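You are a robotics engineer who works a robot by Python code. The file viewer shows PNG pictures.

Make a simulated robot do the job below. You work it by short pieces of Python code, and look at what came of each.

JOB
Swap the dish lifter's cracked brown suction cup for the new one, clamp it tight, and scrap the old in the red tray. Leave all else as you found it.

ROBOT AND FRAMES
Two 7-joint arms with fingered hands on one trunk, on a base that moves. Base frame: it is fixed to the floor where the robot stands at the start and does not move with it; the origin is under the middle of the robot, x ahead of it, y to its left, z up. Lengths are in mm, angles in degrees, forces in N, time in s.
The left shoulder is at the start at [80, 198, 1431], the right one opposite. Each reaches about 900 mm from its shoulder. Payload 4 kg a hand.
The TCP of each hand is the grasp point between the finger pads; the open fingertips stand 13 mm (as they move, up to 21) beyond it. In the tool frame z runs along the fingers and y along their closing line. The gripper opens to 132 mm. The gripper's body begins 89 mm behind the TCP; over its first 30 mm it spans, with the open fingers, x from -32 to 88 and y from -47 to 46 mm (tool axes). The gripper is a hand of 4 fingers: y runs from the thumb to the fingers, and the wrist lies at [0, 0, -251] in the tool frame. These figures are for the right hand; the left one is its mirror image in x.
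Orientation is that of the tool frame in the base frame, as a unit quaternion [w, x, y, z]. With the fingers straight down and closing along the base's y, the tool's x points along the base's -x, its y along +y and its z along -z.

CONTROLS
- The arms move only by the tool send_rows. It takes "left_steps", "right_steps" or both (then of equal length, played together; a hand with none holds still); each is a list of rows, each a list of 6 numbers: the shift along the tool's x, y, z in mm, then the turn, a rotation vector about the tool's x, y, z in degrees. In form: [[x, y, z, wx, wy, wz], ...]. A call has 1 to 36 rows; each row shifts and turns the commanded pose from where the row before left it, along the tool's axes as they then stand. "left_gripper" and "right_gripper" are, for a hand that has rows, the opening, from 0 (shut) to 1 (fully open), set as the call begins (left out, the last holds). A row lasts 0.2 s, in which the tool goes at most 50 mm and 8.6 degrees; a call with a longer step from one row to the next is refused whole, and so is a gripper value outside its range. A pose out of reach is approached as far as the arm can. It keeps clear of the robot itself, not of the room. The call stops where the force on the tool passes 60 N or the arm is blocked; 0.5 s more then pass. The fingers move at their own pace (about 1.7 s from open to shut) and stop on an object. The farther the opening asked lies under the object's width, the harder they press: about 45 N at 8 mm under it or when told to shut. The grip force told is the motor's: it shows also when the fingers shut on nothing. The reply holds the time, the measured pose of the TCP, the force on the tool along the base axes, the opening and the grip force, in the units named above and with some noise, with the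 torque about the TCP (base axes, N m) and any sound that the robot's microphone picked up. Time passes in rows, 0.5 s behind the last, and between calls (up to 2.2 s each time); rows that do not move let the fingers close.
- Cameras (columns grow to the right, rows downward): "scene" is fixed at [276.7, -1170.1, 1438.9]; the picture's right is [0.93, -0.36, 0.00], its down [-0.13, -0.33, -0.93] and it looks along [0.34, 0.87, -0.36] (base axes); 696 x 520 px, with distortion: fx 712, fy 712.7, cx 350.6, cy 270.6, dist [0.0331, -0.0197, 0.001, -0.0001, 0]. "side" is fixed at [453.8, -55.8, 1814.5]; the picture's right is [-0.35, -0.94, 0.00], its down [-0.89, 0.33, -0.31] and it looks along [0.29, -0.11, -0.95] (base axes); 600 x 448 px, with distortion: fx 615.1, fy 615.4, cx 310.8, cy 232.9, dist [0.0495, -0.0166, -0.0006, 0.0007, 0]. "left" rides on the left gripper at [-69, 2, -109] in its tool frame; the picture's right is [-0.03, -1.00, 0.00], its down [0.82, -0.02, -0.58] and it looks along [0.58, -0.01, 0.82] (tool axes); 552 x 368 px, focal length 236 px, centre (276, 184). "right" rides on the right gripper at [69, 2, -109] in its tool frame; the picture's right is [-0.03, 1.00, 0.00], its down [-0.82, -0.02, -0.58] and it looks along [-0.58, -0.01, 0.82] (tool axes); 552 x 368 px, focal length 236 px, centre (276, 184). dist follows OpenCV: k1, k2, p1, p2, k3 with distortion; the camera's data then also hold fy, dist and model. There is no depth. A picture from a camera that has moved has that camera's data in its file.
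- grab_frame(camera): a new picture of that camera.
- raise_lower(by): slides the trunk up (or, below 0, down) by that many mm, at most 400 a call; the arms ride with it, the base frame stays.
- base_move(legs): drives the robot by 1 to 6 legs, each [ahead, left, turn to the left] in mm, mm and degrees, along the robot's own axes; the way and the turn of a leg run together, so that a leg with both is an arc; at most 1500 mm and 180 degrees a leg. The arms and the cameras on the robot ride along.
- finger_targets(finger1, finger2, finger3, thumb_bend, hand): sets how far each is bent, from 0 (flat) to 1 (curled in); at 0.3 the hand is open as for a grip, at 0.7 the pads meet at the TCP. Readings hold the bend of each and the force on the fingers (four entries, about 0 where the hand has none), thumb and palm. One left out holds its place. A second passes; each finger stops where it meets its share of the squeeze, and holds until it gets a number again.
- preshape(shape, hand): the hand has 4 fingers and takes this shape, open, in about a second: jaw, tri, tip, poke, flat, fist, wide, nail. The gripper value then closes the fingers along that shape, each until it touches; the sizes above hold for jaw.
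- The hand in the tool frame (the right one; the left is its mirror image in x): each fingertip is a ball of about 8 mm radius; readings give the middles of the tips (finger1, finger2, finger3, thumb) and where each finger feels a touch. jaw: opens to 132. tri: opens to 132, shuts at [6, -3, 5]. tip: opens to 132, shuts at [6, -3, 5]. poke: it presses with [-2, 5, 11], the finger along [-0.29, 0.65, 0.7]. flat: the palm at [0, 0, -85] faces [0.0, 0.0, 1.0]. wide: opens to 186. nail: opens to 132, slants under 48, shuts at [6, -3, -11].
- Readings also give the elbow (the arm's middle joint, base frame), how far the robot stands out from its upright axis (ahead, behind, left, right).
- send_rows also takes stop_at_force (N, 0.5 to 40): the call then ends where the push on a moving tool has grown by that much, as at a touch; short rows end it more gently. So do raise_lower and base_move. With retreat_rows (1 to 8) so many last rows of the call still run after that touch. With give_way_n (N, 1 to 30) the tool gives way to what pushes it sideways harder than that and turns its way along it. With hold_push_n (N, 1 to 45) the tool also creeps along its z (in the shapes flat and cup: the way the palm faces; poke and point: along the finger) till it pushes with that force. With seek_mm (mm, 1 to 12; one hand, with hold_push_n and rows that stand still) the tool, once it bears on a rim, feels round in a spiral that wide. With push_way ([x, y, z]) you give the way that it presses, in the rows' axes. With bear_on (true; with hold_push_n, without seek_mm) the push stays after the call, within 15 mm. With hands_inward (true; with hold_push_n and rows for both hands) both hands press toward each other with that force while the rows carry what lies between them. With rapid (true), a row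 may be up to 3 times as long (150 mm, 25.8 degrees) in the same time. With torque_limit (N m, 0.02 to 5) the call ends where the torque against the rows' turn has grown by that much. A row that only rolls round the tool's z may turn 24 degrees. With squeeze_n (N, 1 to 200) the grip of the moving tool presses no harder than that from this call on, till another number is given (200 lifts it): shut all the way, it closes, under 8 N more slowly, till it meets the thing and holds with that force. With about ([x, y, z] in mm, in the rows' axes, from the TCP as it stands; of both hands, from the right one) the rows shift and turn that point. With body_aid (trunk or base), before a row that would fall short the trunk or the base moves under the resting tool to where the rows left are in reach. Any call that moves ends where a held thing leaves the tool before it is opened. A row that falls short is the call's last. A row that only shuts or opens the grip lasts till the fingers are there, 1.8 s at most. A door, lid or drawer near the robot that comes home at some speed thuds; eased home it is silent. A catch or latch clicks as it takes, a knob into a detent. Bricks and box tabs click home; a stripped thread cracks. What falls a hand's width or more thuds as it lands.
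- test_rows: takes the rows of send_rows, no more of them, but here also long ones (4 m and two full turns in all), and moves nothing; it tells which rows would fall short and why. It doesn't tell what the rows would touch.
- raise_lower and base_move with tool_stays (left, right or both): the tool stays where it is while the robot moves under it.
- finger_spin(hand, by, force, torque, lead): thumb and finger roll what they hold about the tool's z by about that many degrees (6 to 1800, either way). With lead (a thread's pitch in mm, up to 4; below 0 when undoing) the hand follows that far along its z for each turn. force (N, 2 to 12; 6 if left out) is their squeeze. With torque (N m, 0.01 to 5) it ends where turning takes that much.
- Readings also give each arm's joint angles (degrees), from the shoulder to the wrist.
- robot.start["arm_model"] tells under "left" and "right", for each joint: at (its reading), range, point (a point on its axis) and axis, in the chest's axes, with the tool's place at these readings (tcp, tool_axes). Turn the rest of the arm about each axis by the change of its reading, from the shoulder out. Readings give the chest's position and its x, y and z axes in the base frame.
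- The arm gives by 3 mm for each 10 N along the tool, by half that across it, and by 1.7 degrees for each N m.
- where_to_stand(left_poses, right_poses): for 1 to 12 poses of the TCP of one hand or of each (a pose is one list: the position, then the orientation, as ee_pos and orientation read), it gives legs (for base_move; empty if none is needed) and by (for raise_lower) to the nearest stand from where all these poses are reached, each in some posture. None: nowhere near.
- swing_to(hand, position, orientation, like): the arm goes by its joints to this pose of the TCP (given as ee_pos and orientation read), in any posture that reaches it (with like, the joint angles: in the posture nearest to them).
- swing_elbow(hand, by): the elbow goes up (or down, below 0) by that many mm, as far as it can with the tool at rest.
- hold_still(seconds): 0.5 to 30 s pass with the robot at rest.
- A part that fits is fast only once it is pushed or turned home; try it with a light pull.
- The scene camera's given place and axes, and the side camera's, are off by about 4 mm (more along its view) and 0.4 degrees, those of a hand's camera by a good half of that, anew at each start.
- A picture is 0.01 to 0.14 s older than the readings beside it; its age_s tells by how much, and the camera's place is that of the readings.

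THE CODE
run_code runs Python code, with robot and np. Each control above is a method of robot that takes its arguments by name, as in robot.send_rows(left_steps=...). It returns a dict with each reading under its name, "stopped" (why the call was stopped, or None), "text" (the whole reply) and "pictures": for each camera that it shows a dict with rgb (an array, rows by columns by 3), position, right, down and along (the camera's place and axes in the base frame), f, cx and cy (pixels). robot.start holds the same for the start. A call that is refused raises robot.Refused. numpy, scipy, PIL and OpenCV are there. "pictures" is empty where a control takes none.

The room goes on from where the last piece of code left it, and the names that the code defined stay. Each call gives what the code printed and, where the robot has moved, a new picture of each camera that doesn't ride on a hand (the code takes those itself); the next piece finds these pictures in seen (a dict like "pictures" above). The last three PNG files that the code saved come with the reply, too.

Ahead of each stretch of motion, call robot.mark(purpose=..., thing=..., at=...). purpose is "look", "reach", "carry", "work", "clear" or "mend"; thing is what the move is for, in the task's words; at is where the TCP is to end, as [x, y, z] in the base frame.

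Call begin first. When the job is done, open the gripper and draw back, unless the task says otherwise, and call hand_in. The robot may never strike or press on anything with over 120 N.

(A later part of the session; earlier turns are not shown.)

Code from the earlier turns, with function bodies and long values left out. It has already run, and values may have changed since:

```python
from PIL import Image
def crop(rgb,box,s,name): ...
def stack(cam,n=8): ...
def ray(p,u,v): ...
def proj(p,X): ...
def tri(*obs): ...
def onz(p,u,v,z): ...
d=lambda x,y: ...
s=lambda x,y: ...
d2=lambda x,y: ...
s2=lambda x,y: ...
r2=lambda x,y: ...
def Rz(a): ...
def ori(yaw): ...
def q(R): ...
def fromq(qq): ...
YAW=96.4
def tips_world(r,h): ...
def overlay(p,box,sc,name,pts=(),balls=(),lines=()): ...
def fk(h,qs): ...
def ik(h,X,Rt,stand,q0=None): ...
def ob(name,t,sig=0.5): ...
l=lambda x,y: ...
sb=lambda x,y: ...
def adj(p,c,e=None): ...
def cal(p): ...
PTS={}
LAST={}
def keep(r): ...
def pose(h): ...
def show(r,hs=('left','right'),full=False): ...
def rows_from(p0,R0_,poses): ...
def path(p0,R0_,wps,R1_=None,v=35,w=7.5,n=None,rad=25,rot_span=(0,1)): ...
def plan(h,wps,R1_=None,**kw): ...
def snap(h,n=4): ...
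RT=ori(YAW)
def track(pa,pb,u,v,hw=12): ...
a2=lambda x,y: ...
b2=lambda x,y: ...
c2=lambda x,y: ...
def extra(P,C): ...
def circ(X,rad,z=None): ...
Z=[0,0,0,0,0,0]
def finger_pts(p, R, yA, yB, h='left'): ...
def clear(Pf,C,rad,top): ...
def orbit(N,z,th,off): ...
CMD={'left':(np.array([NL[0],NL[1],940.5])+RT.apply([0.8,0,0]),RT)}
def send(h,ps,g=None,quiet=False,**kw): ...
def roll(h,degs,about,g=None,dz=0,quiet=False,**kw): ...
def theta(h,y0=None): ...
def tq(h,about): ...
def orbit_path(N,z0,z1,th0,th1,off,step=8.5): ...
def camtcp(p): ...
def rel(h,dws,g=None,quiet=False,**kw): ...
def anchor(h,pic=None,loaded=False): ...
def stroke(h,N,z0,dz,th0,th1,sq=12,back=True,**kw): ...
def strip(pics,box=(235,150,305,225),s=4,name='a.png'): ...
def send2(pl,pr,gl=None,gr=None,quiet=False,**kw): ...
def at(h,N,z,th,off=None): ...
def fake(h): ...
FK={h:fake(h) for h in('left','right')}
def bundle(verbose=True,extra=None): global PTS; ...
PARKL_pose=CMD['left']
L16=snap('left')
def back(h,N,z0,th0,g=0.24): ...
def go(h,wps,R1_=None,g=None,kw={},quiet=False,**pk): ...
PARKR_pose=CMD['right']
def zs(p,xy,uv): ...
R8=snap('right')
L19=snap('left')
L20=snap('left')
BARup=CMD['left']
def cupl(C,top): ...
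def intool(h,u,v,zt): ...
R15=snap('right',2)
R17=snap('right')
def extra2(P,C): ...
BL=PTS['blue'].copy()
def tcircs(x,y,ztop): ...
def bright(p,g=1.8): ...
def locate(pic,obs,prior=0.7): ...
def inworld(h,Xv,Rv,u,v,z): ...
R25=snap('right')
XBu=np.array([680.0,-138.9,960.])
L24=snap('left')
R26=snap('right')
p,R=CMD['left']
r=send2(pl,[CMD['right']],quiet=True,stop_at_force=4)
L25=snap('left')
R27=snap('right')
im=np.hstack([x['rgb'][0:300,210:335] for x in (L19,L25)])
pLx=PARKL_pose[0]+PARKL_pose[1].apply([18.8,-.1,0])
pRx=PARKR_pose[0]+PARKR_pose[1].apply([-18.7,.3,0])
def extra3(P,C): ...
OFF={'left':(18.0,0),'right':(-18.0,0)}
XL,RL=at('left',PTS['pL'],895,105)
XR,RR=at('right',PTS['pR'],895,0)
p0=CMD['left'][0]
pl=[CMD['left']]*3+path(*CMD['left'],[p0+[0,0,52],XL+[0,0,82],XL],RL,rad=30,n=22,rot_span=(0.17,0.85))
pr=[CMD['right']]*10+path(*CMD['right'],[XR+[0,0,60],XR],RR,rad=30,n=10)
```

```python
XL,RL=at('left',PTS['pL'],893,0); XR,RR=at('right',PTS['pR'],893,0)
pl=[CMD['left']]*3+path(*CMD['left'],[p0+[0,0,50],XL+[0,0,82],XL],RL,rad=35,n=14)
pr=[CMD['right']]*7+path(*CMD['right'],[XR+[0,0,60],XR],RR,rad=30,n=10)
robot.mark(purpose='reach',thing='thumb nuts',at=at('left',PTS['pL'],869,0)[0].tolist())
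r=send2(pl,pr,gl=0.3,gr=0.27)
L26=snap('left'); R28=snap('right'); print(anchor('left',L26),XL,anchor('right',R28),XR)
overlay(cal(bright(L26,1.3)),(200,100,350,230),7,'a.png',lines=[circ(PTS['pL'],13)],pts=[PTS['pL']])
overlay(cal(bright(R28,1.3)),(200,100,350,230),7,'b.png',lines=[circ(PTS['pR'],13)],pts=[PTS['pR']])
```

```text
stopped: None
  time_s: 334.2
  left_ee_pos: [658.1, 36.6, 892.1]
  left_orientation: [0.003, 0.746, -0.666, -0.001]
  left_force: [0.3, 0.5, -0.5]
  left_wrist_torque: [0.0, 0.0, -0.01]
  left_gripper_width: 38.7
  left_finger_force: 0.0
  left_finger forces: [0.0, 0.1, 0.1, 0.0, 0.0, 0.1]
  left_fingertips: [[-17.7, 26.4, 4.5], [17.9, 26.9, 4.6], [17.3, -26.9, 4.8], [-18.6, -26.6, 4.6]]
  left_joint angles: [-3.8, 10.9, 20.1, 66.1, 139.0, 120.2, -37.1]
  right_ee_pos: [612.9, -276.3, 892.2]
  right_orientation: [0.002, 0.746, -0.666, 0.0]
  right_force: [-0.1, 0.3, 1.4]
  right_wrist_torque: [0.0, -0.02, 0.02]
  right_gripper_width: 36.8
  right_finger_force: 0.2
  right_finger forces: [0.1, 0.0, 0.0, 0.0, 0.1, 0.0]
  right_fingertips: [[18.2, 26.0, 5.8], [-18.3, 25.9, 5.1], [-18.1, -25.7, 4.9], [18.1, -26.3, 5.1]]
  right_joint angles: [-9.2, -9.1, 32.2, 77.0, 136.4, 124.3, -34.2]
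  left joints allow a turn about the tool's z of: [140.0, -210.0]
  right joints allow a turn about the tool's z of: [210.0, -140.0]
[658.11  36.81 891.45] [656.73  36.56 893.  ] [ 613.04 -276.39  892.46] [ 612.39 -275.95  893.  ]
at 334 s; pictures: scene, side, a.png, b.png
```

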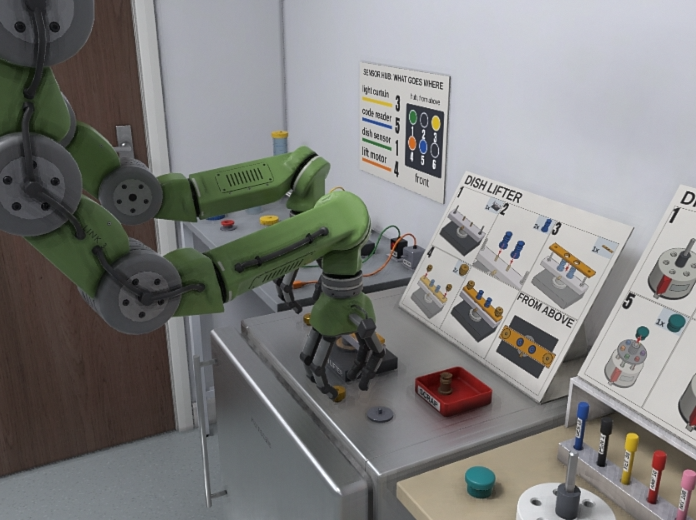

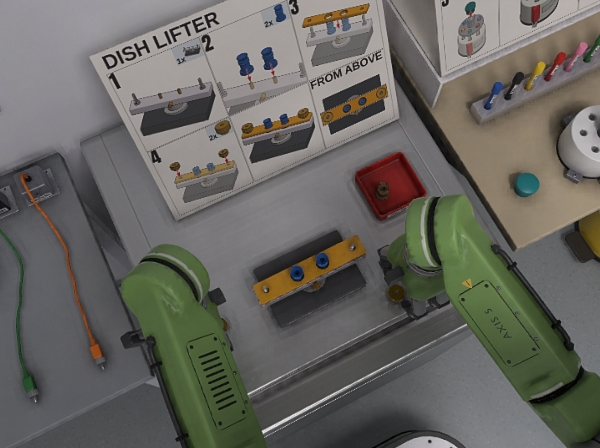

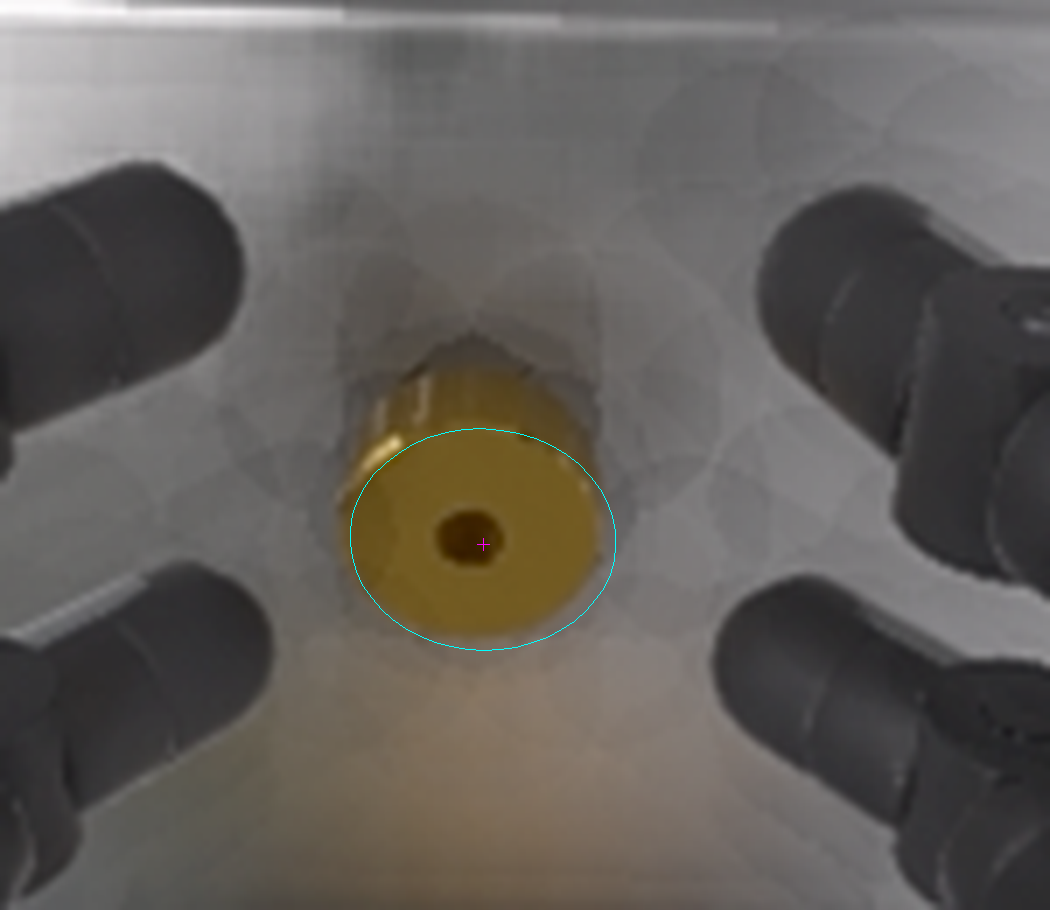

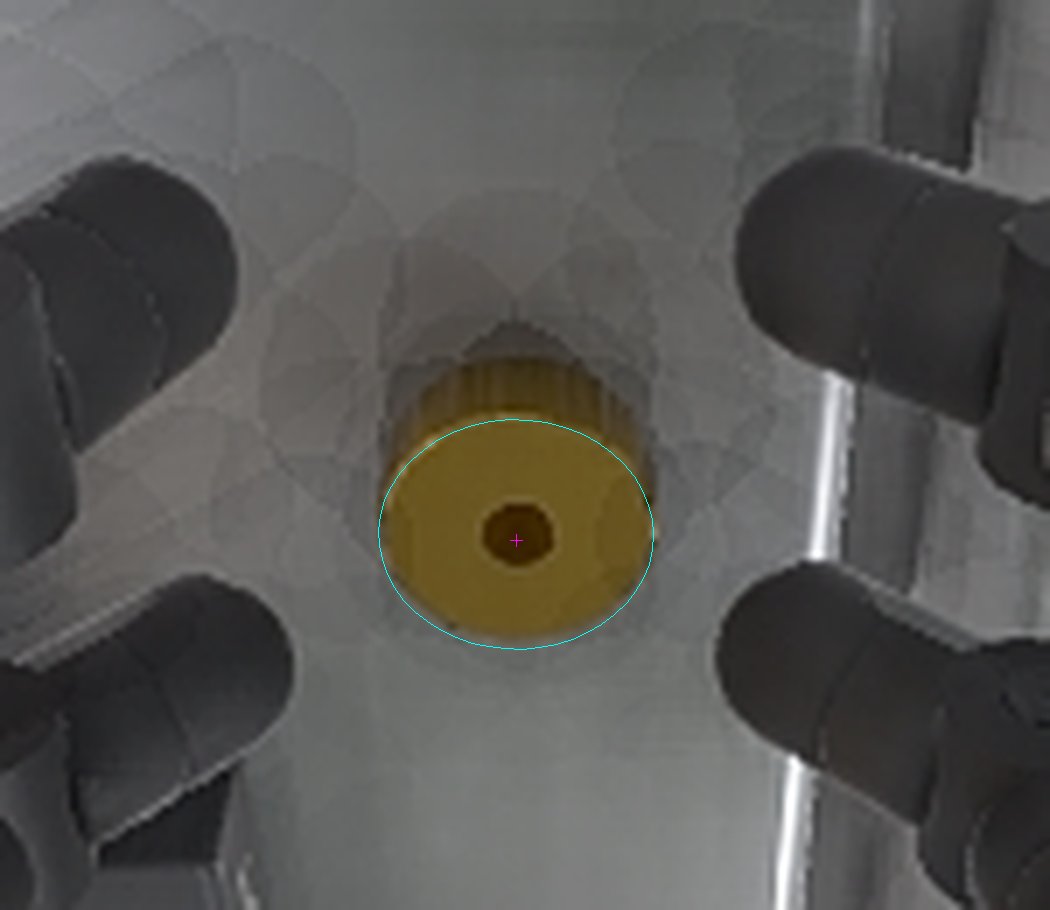

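```python
tl=intool('left',200+470/7,100+538/7,CMD['left'][0][2]-869.2); tr=intool('right',200+518/7,100+534/7,CMD['right'][0][2]-869.2); print(tl,tr)
XL=CMD['left'][0]+CMD['left'][1].apply([tl[0]-18,tl[1],0]); XL[2]=868.6
XR=CMD['right'][0]+CMD['right'][1].apply([tr[0]+18,tr[1],0]); XR[2]=868.6
pl=path(*CMD['left'],[XL+[0,0,14],XL],RT,rad=6,n=5); pr=path(*CMD['right'],[XR+[0,0,14],XR],RT,rad=6,n=5)
r=send2(pl,pr,gl=0.25,gr=0.24,quiet=True)
L27=snap('left'); R29=snap('right'); print(r['stopped'],anchor('left',L27),XL,anchor('right',R29),XR,LAST['left_force'],LAST['right_force'])
def nutview(h,pic,zt,name,xy=None):
    xy=OFF[h] if xy is None else xy
    overlay(cal(FK[h])|{'rgb':bright(pic,1.3)['rgb']},(230,160,315,230),12,name,lines=[circ([xy[0],xy[1],0],13,zt),circ([xy[0],xy[1],0],3.4,zt)])
nutview('left',L27,CMD['left'][0][2]-869.2,'a.png'); nutview('right',R29,CMD['right'][0][2]-869.2,'b.png')
```

```text
[18.01  2.75 22.25] [-17.92   0.84  23.26]
None [655.6   35.62 869.88] [655.38  36.49 868.6 ] [ 613.72 -276.2   868.93] [ 612.22 -276.56  868.6 ] [0.4, -0.4, 0.1] [0.5, 0.0, 0.3]
at 336 s; pictures: scene, side, a.png, b.png
```

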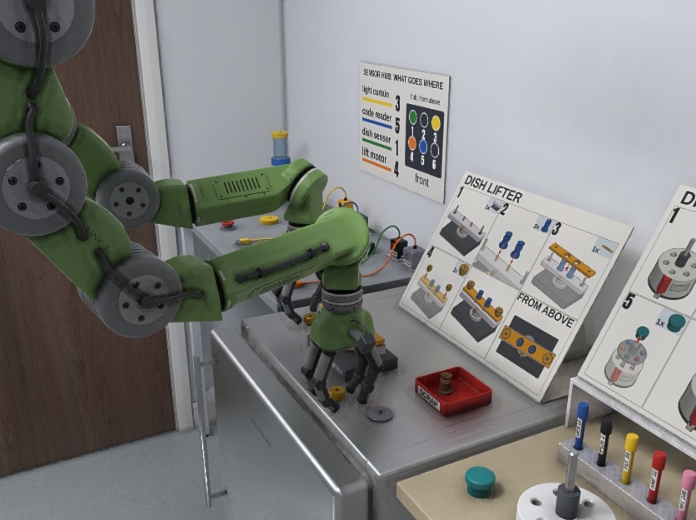

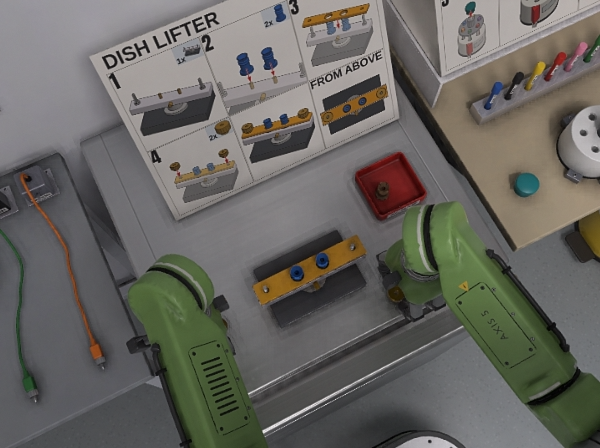

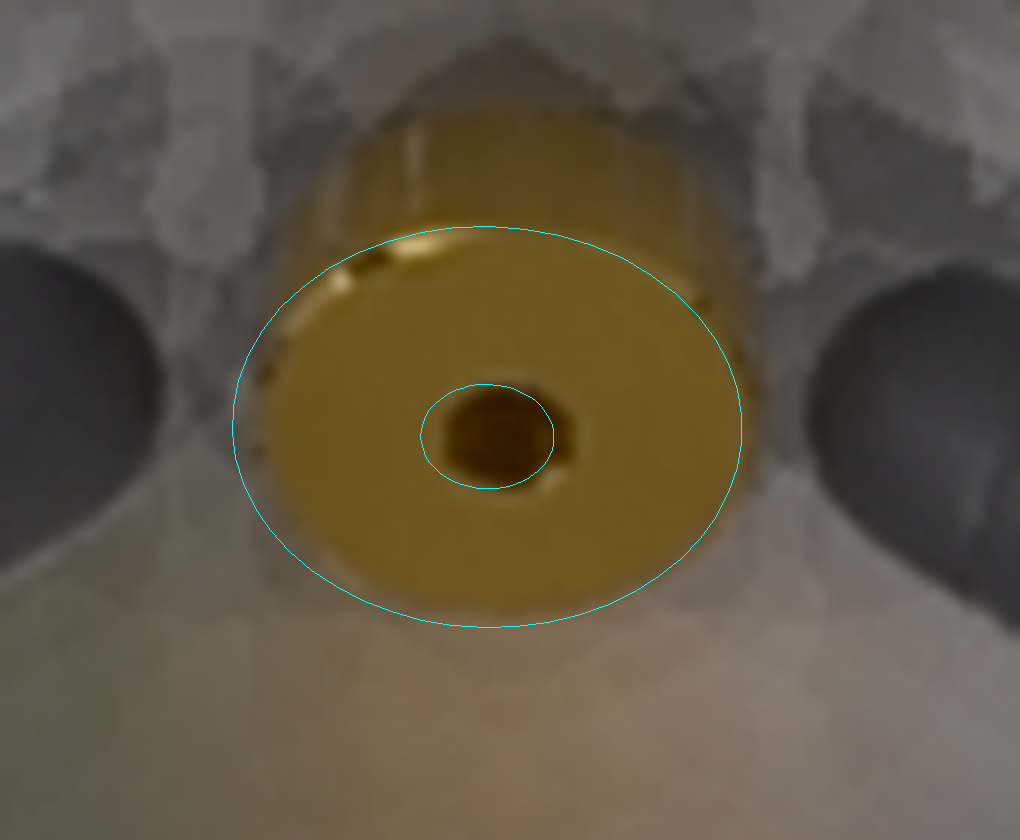

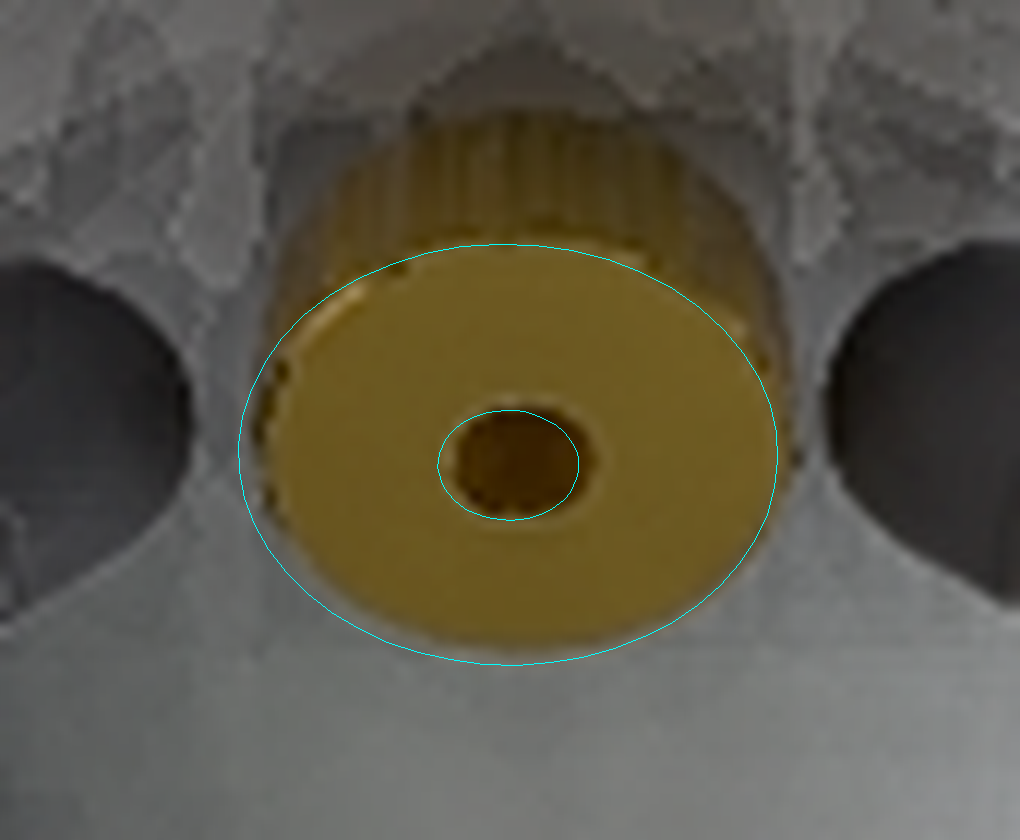

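```python
robot.mark(purpose='work',thing='thumb nuts',at=CMD['left'][0].tolist())
r=robot.send_rows(left_steps=[Z]*4,right_steps=[Z]*4,left_gripper=0,right_gripper=0,squeeze_n=7.9); show(r)
L28=snap('left'); R30=snap('right'); print(anchor('left',L28),anchor('right',R30))
nutview('left',L28,0.3,'a.png'); nutview('right',R30,-.5,'b.png')
```

```text
stopped: None
  time_s: 341.3
  left_ee_pos: [655.3, 35.5, 870.1]
  left_orientation: [0.001, 0.744, -0.669, 0.001]
  left_force: [0.4, 0.3, -0.7]
  left_mean force: [0.05, -0.08, -0.4]
  left_wrist_torque: [-0.02, 0.0, 0.01]
  left_gripper_width: 5.6
  left_finger_force: 8.3
  left_finger forces: [0.1, 6.3, 6.4, 0.0, 0.0, 0.0]
  left_fingertips: [[-17.8, 7.1, 4.8], [18.9, 17.5, 5.3], [17.7, -17.5, 4.8], [-18.1, -4.8, 5.0]]
  left_touch: [-, [18.5, 12.7, 4.8], [17.7, -13.3, 5.0], -]
  left_joint angles: [-3.7, 11.0, 17.6, 65.3, 142.1, 114.9, -34.7]
  right_ee_pos: [613.5, -276.4, 868.9]
  right_orientation: [0.002, 0.746, -0.666, 0.0]
  right_force: [0.1, -0.3, 0.2]
  right_mean force: [0.02, -0.02, -0.26]
  right_wrist_torque: [-0.02, 0.01, 0.0]
  right_gripper_width: 4.2
  right_finger_force: 8.1
  right_finger forces: [0.0, 6.6, 6.7, 0.1, 0.0, 0.0]
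  right_fingertips: [[18.1, 6.7, 5.5], [-18.4, 18.9, 4.9], [-17.7, -17.5, 4.8], [18.0, -4.1, 4.8]]
  right_touch: [-, [-18.6, 12.7, 4.4], [-18.1, -12.2, 5.0], -]
  right_joint angles: [-9.2, -7.6, 28.6, 75.4, 139.7, 118.6, -30.9]
  left joints allow a turn about the tool's z of: [140.0, -200.0]
  right joints allow a turn about the tool's z of: [200.0, -140.0]
[655.65  35.52 869.93] [ 613.58 -276.01  868.72]
at 341 s; pictures: scene, side, a.png, b.png
```

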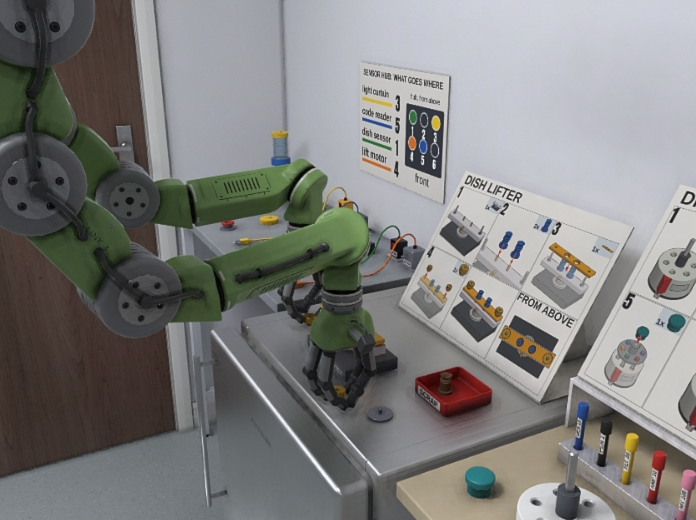

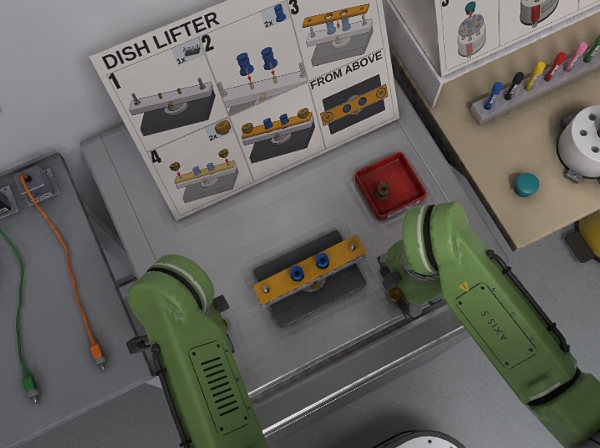

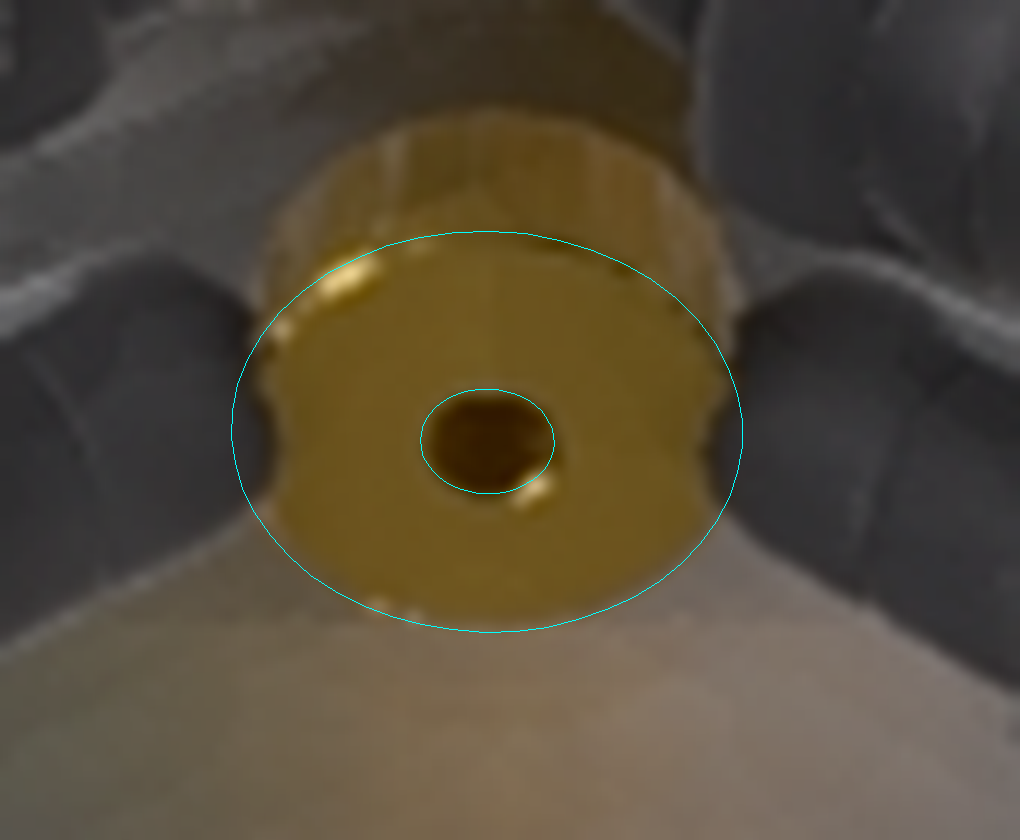

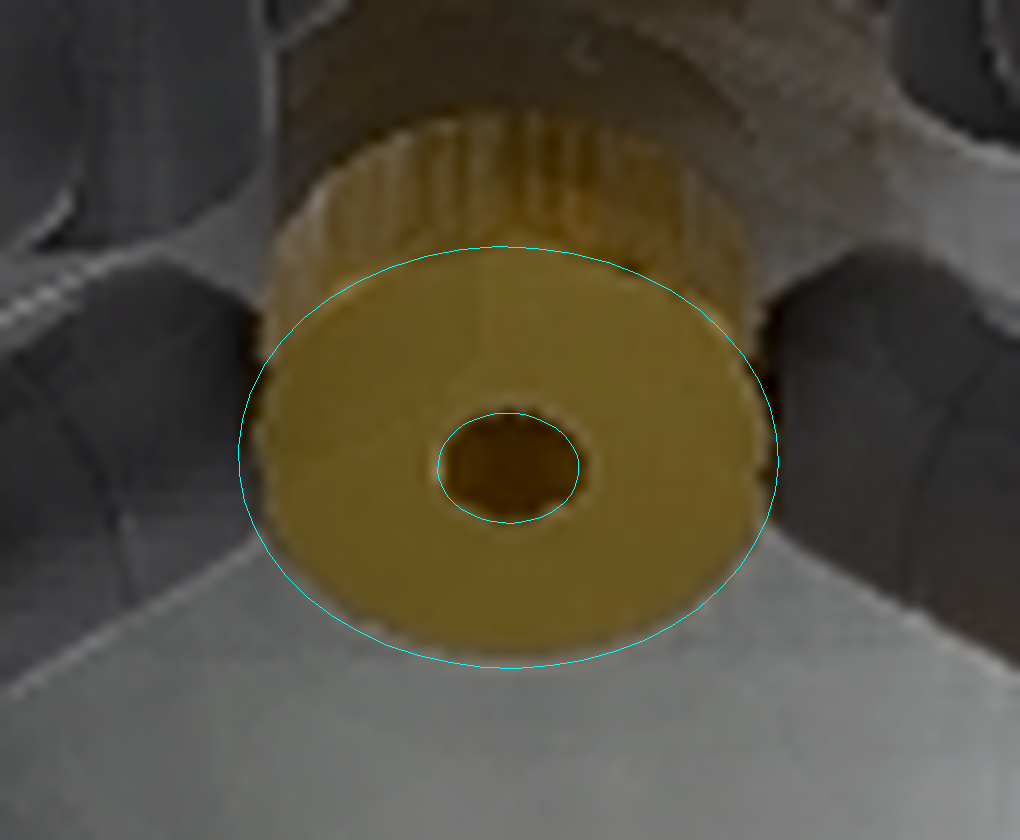

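```python
SL=PTS['studL'].copy(); SR=PTS['studR'].copy(); print(SL,SR)
OFF={'left':(18.0,-0.1),'right':(-17.9,0.2)}
XL,RL=at('left',SL,970,107); XR,RR=at('right',[680,-280],985,107)
p0=CMD['left'][0]; pl=path(*CMD['left'],[p0+[0,0,112],XL+[0,0,12],XL],RL,rad=40,n=22,rot_span=(0.2,0.97))
p0=CMD['right'][0]; pr=path(*CMD['right'],[p0+[0,0,108],XR],RR,rad=40,n=22,rot_span=(0.25,1))
print(max(abs(x[5]) for x in rows_from(*CMD['left'],pl)),max(abs(x[5]) for x in rows_from(*CMD['right'],pr)))
robot.mark(purpose='carry',thing='left thumb nut',at=[XL[0],XL[1],946])
r=send2(pl,pr,squeeze_n=11)
L29=snap('left'); R31=snap('right'); print(anchor('left',L29),XL,anchor('right',R31))
overlay(cal(bright(L29,1.3)),(190,90,350,230),7,'a.png',lines=[circ(SL,3),circ(SL,3,922.4),circ(SL,4,922.4)],pts=[BL,PTS['barFL'],PTS['barBL']])
nutview('left',L29,0.3,'b.png'); nutview('right',R31,-.5,'c.png')
```

```text
[672.19 -67.37 938.48] [ 688.36 -210.2   938.44]
7.9059922471917785 8.086269138762873
stopped: None
  time_s: 346.2
  left_ee_pos: [654.7, -73.6, 968.7]
  left_orientation: [-0.002, 0.978, 0.208, 0.002]
  left_force: [0.0, -0.1, -1.8]
  left_wrist_torque: [0.02, -0.02, 0.01]
  left_gripper_width: 5.8
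  left_finger_force: 11.7
  left_finger forces: [0.1, 9.3, 9.3, 0.0, 0.0, 0.1]
  left_fingertips: [[-17.8, 7.1, 4.8], [18.9, 17.5, 5.3], [17.7, -17.5, 4.8], [-18.1, -3.7, 4.2]]
  left_touch: [-, [19.1, 12.2, 5.4], [19.5, -12.4, 4.8], -]
  left_joint angles: [-17.7, 15.4, 15.4, 80.4, 122.6, 144.1, 67.9]
  right_ee_pos: [695.1, -271.9, 983.9]
  right_orientation: [-0.005, 0.979, 0.202, 0.001]
  right_force: [-0.6, -0.5, -0.9]
  right_wrist_torque: [0.02, -0.02, -0.04]
  right_gripper_width: 4.3
  right_finger_force: 11.1
  right_finger forces: [0.0, 10.2, 10.2, 0.0, 0.0, 0.1]
  right_fingertips: [[18.1, 6.7, 5.5], [-18.0, 17.9, 4.2], [-17.7, -17.5, 4.8], [18.3, -2.6, 3.8]]
  right_touch: [-, [-19.0, 12.7, 5.5], [-18.8, -11.4, 5.2], -]
  right_joint angles: [-6.5, -1.3, 55.3, 50.5, 132.6, 131.3, -148.1]
  left joints allow a turn about the tool's z of: [250.0, -100.0]
  right joints allow a turn about the tool's z of: [330.0, -30.0]
[654.86 -72.95 969.14] [655.71 -74.61 970.  ] [ 694.81 -272.5   983.91]
at 346 s; pictures: scene, side, a.png, b.png, c.png
```

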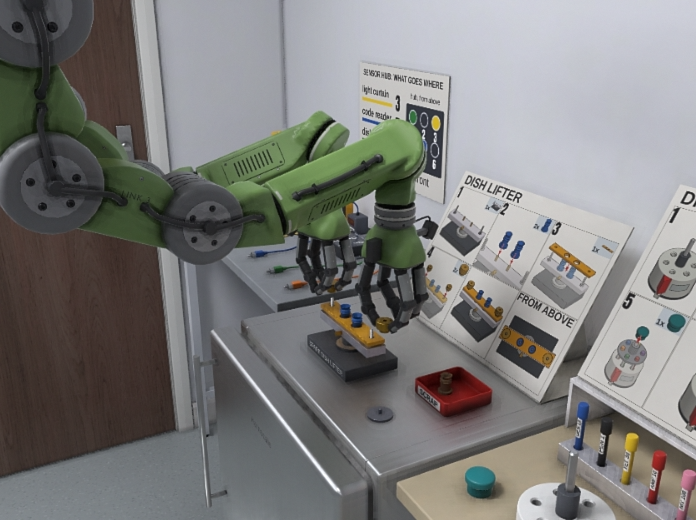

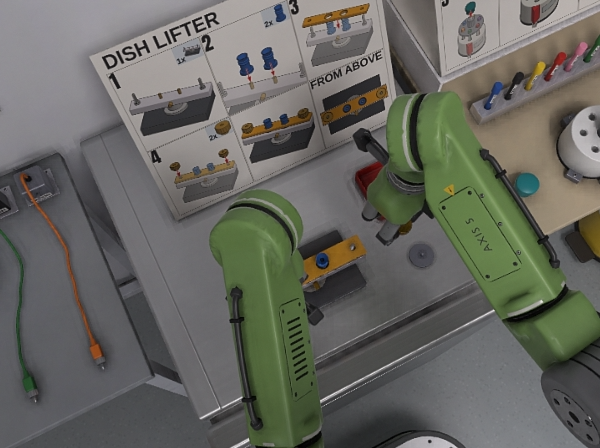

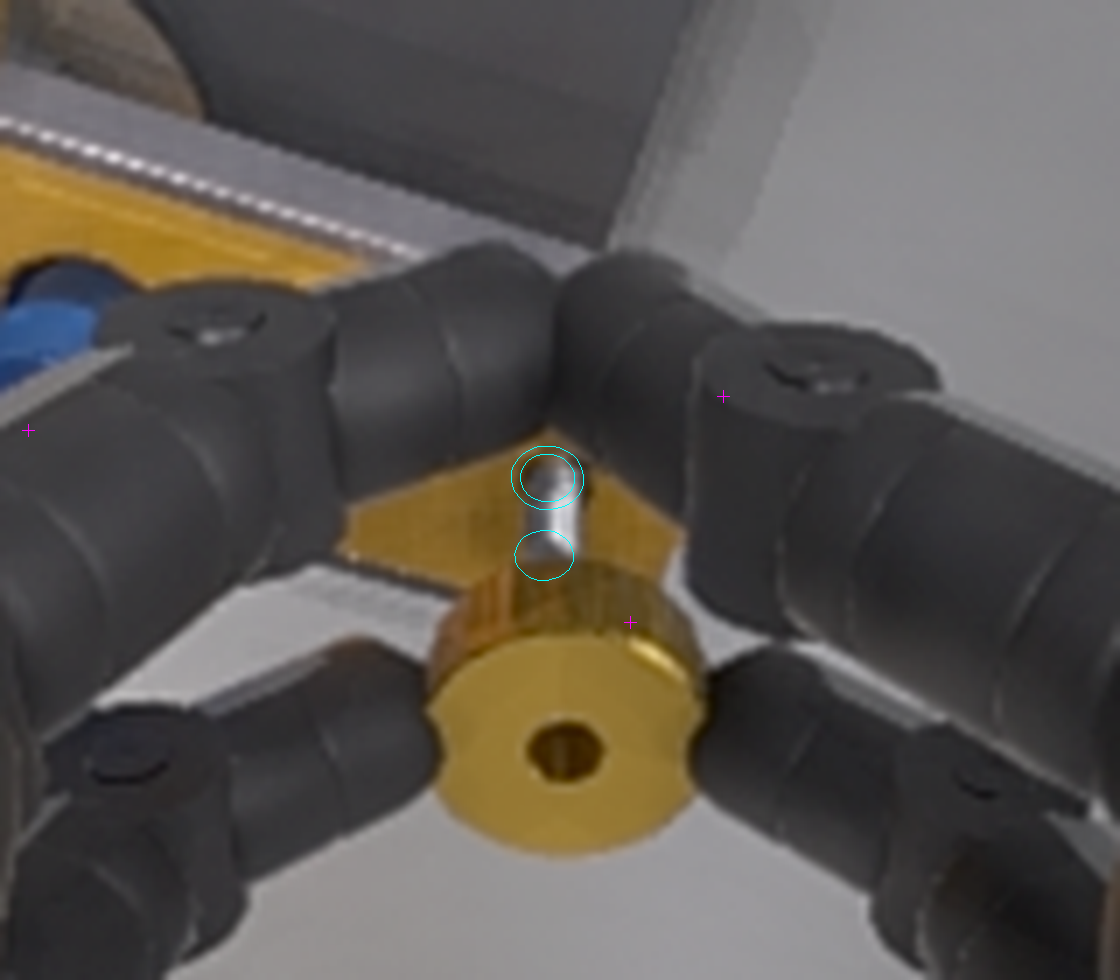

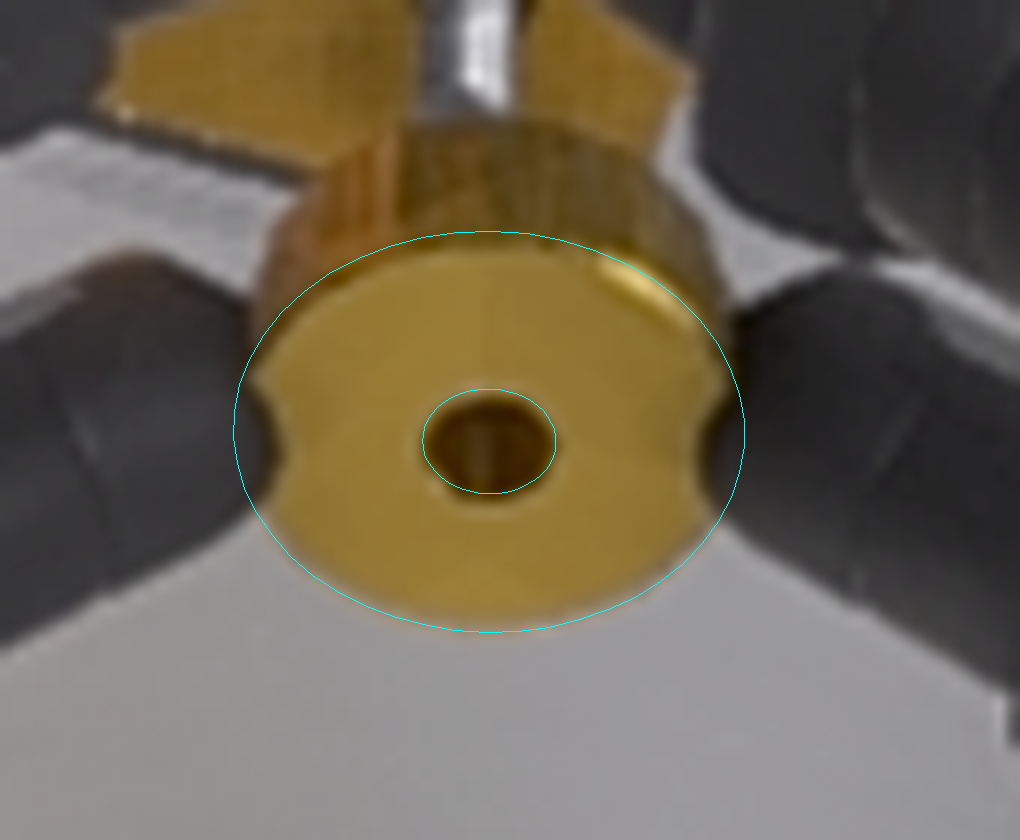

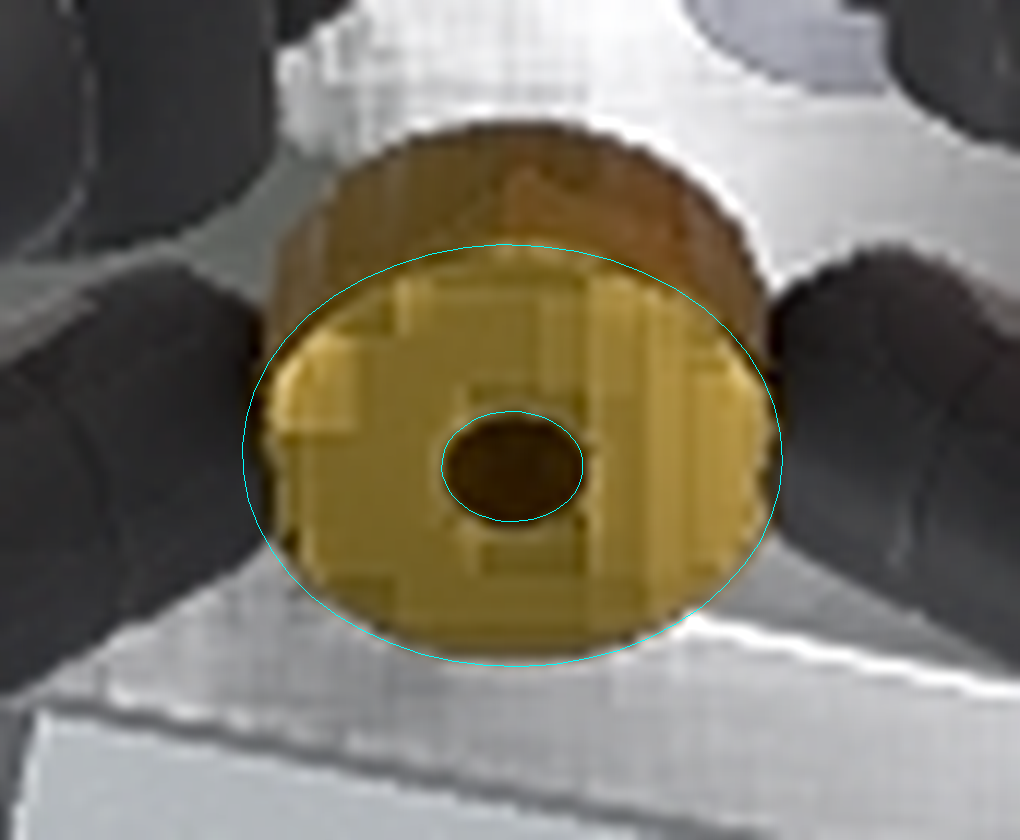

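```python
Xv,Rv=locate(L29,[(np.r_[SL[:2],922.4],190+554/7,90+485/7),(SL,190+551/7,90+565/7)])
stud=Rv.inv().apply(SL-Xv); print(Xv,CMD['left'][0],stud)
OFF['left']=(18.5,-0.1)
CMD['left']=(Xv,Rv); RL=ori(YAW+107); p=np.r_[SL[:2],0]-RL.apply([18.5,-.1,0]); print(p)
pl=[(np.r_[p[:2],z],RL) for z in (966,962,959,957,955,953,951,949,947.5,946,944.5,943)]
r=send('left',pl,stop_at_force=2.5)
L30=snap('left'); print(anchor('left',L30)); nutview('left',L30,0.3,'a.png')
S4=stack('scene'); crop(S4['rgb'],(305,275,365,325),14,'b.png')
```

```text
[654.76 -73.1  969.18] [654.86 -72.95 969.14] [18.19  1.89 30.74]
[655.25 -74.81   0.  ]
stopped: stopped in row 12 (left hand): the force on the tool changed by as much as was asked; the commanded pose now lies on the row's line, as far along as the tool got
  time_s: 349.1
  left_ee_pos: [655.4, -74.1, 946.6]
  left_orientation: [-0.002, 0.979, 0.203, 0.001]
  left_force: [-0.9, 0.2, -1.5]
  left_wrist_torque: [-0.01, 0.03, -0.01]
  left_gripper_width: 5.9
  left_finger_force: 10.8
  left_finger forces: [0.1, 9.9, 10.3, 0.1, 0.0, 0.1]
  left_fingertips: [[-17.8, 7.1, 4.8], [17.8, 17.6, 4.6], [17.7, -17.5, 4.8], [-18.1, -3.7, 4.2]]
  left_touch: [-, [18.6, 12.1, 3.7], [17.9, -13.6, 4.4], -]
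  left_joint angles: [-17.9, 16.4, 11.8, 79.5, 127.6, 137.5, 72.5]
  left joints allow a turn about the tool's z of: [250.0, -100.0]
  stopped in row 12 (left hand): the force on the tool changed by as much as was asked; the commanded pose now lies on the row's line, as far along as the tool got
[655.39 -75.18 946.64]
at 349 s; pictures: scene, side, a.png, b.png
```

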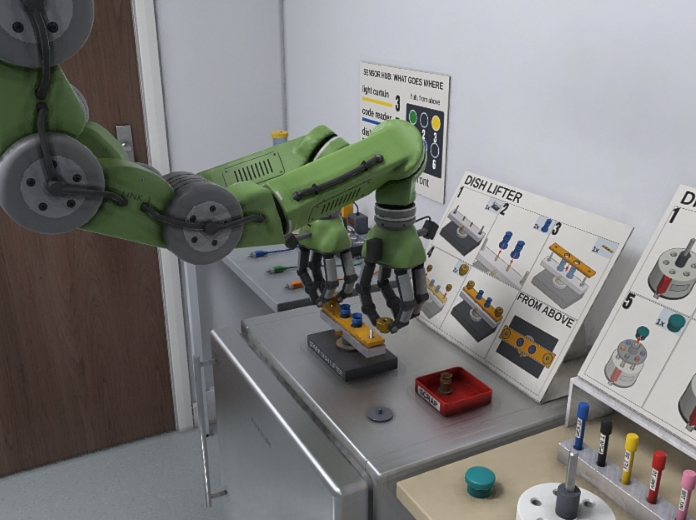

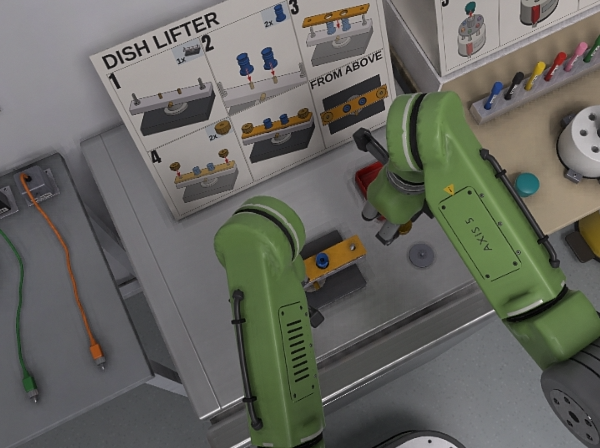

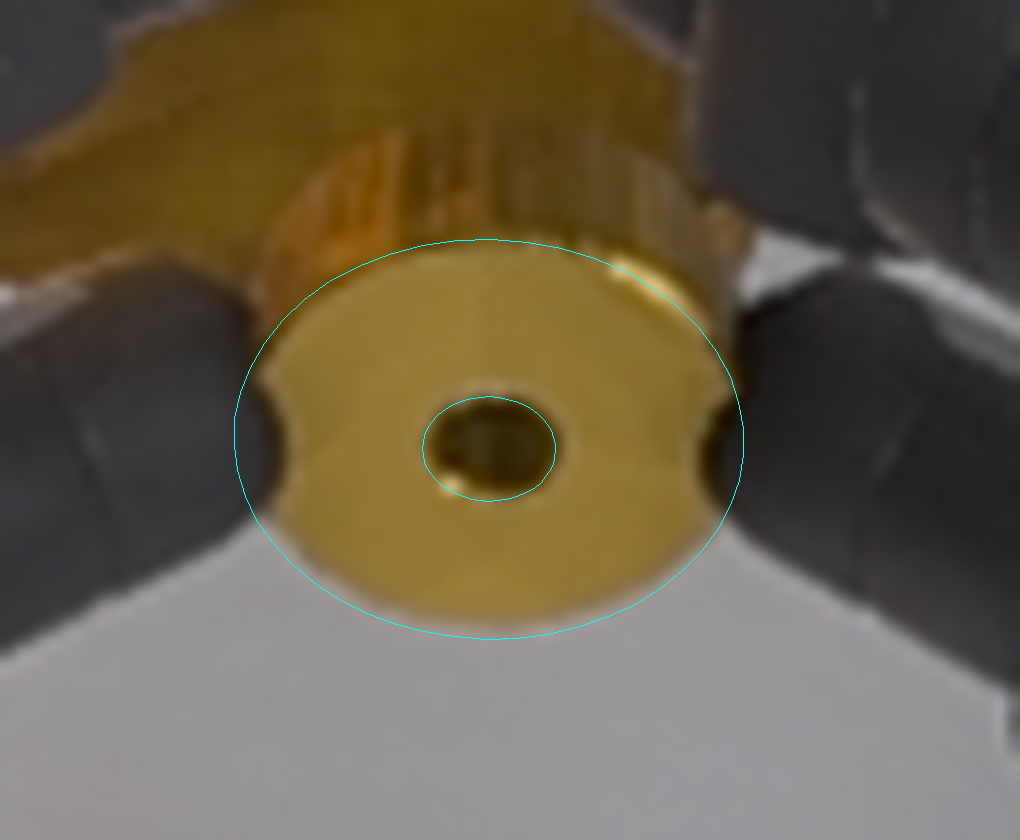

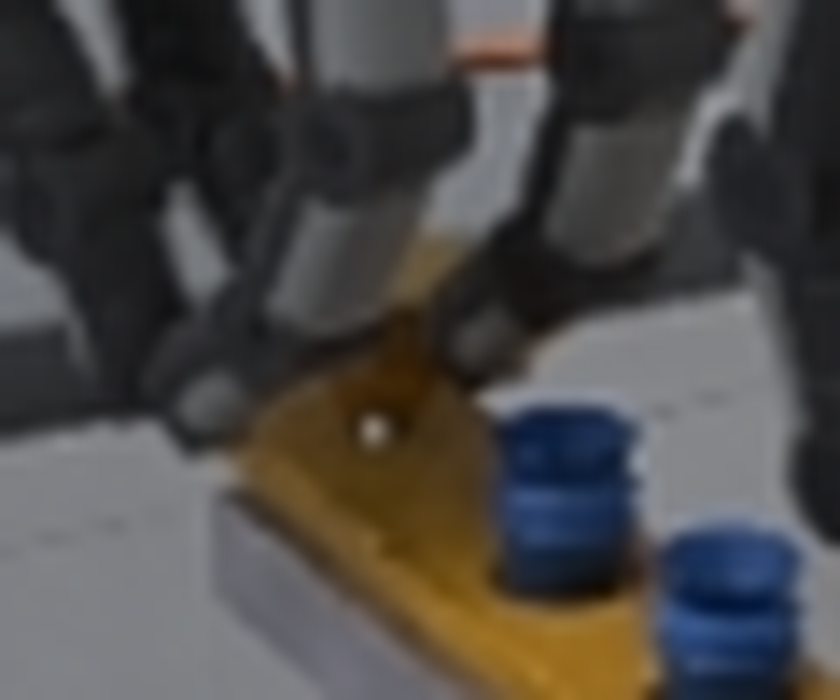

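```python
def turn(h,deg,ab,dz=0,g=None,tail=3,step=8.5,**kw):
    n=int(np.ceil(abs(deg)/step))+1; w=np.ones(n); w[0]=w[-1]=.5; w/=w.sum()
    rows=([Z] if g is not None else [])+[[0,0,dz*x,0,0,deg*x] for x in w]+[Z]*tail; a={h+'_steps':rows}
    if g is not None: a[h+'_gripper']=g
    th0=theta(h); r=keep(robot.send_rows(**a,about=[float(ab[0]),float(ab[1]),0],**kw))
    extra=[l for l in r['text'].split('\n') if not l.startswith(('left','right','time','trunk','robot','stands','chest'))]
    print('t',LAST['time_s'],'ab',np.round(ab[:2],1),'F',LAST[h+'_force'],'mean',r.get(h+'_mean force'),'Tz',tq(h,[ab[0],ab[1],0])[2].round(2),'z',LAST[h+'_ee_pos'][2],'th',round(th0,1),'->',round(theta(h),1),LAST[h+'_finger forces'][:4],LAST.get(h+'_touch'),extra)
    return th0-theta(h)
robot.mark(purpose='work',thing='left thumb nut',at=at('left',SL,941,-107)[0].tolist())
tL=turn('left',214,[18.3,-0.2],hold_push_n=3,torque_limit=0.15)
L31=snap('left'); print(anchor('left',L31)); nutview('left',L31,0.3,'a.png')
```

```text
t 355.2 ab [18.3 -0.2] F [-1.6, 2.8, 2.2] mean [-2.03, 2.13, 2.78] Tz 0.07 z 944.1 th 107.0 -> -107.3 [0.0, 11.2, 9.4, 0.1] [None, [18.9, 13.3, 5.2], [18.6, -12.2, 4.2], None] []
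[690.21 -70.98 945.32]
at 355 s; pictures: scene, side, a.png
```

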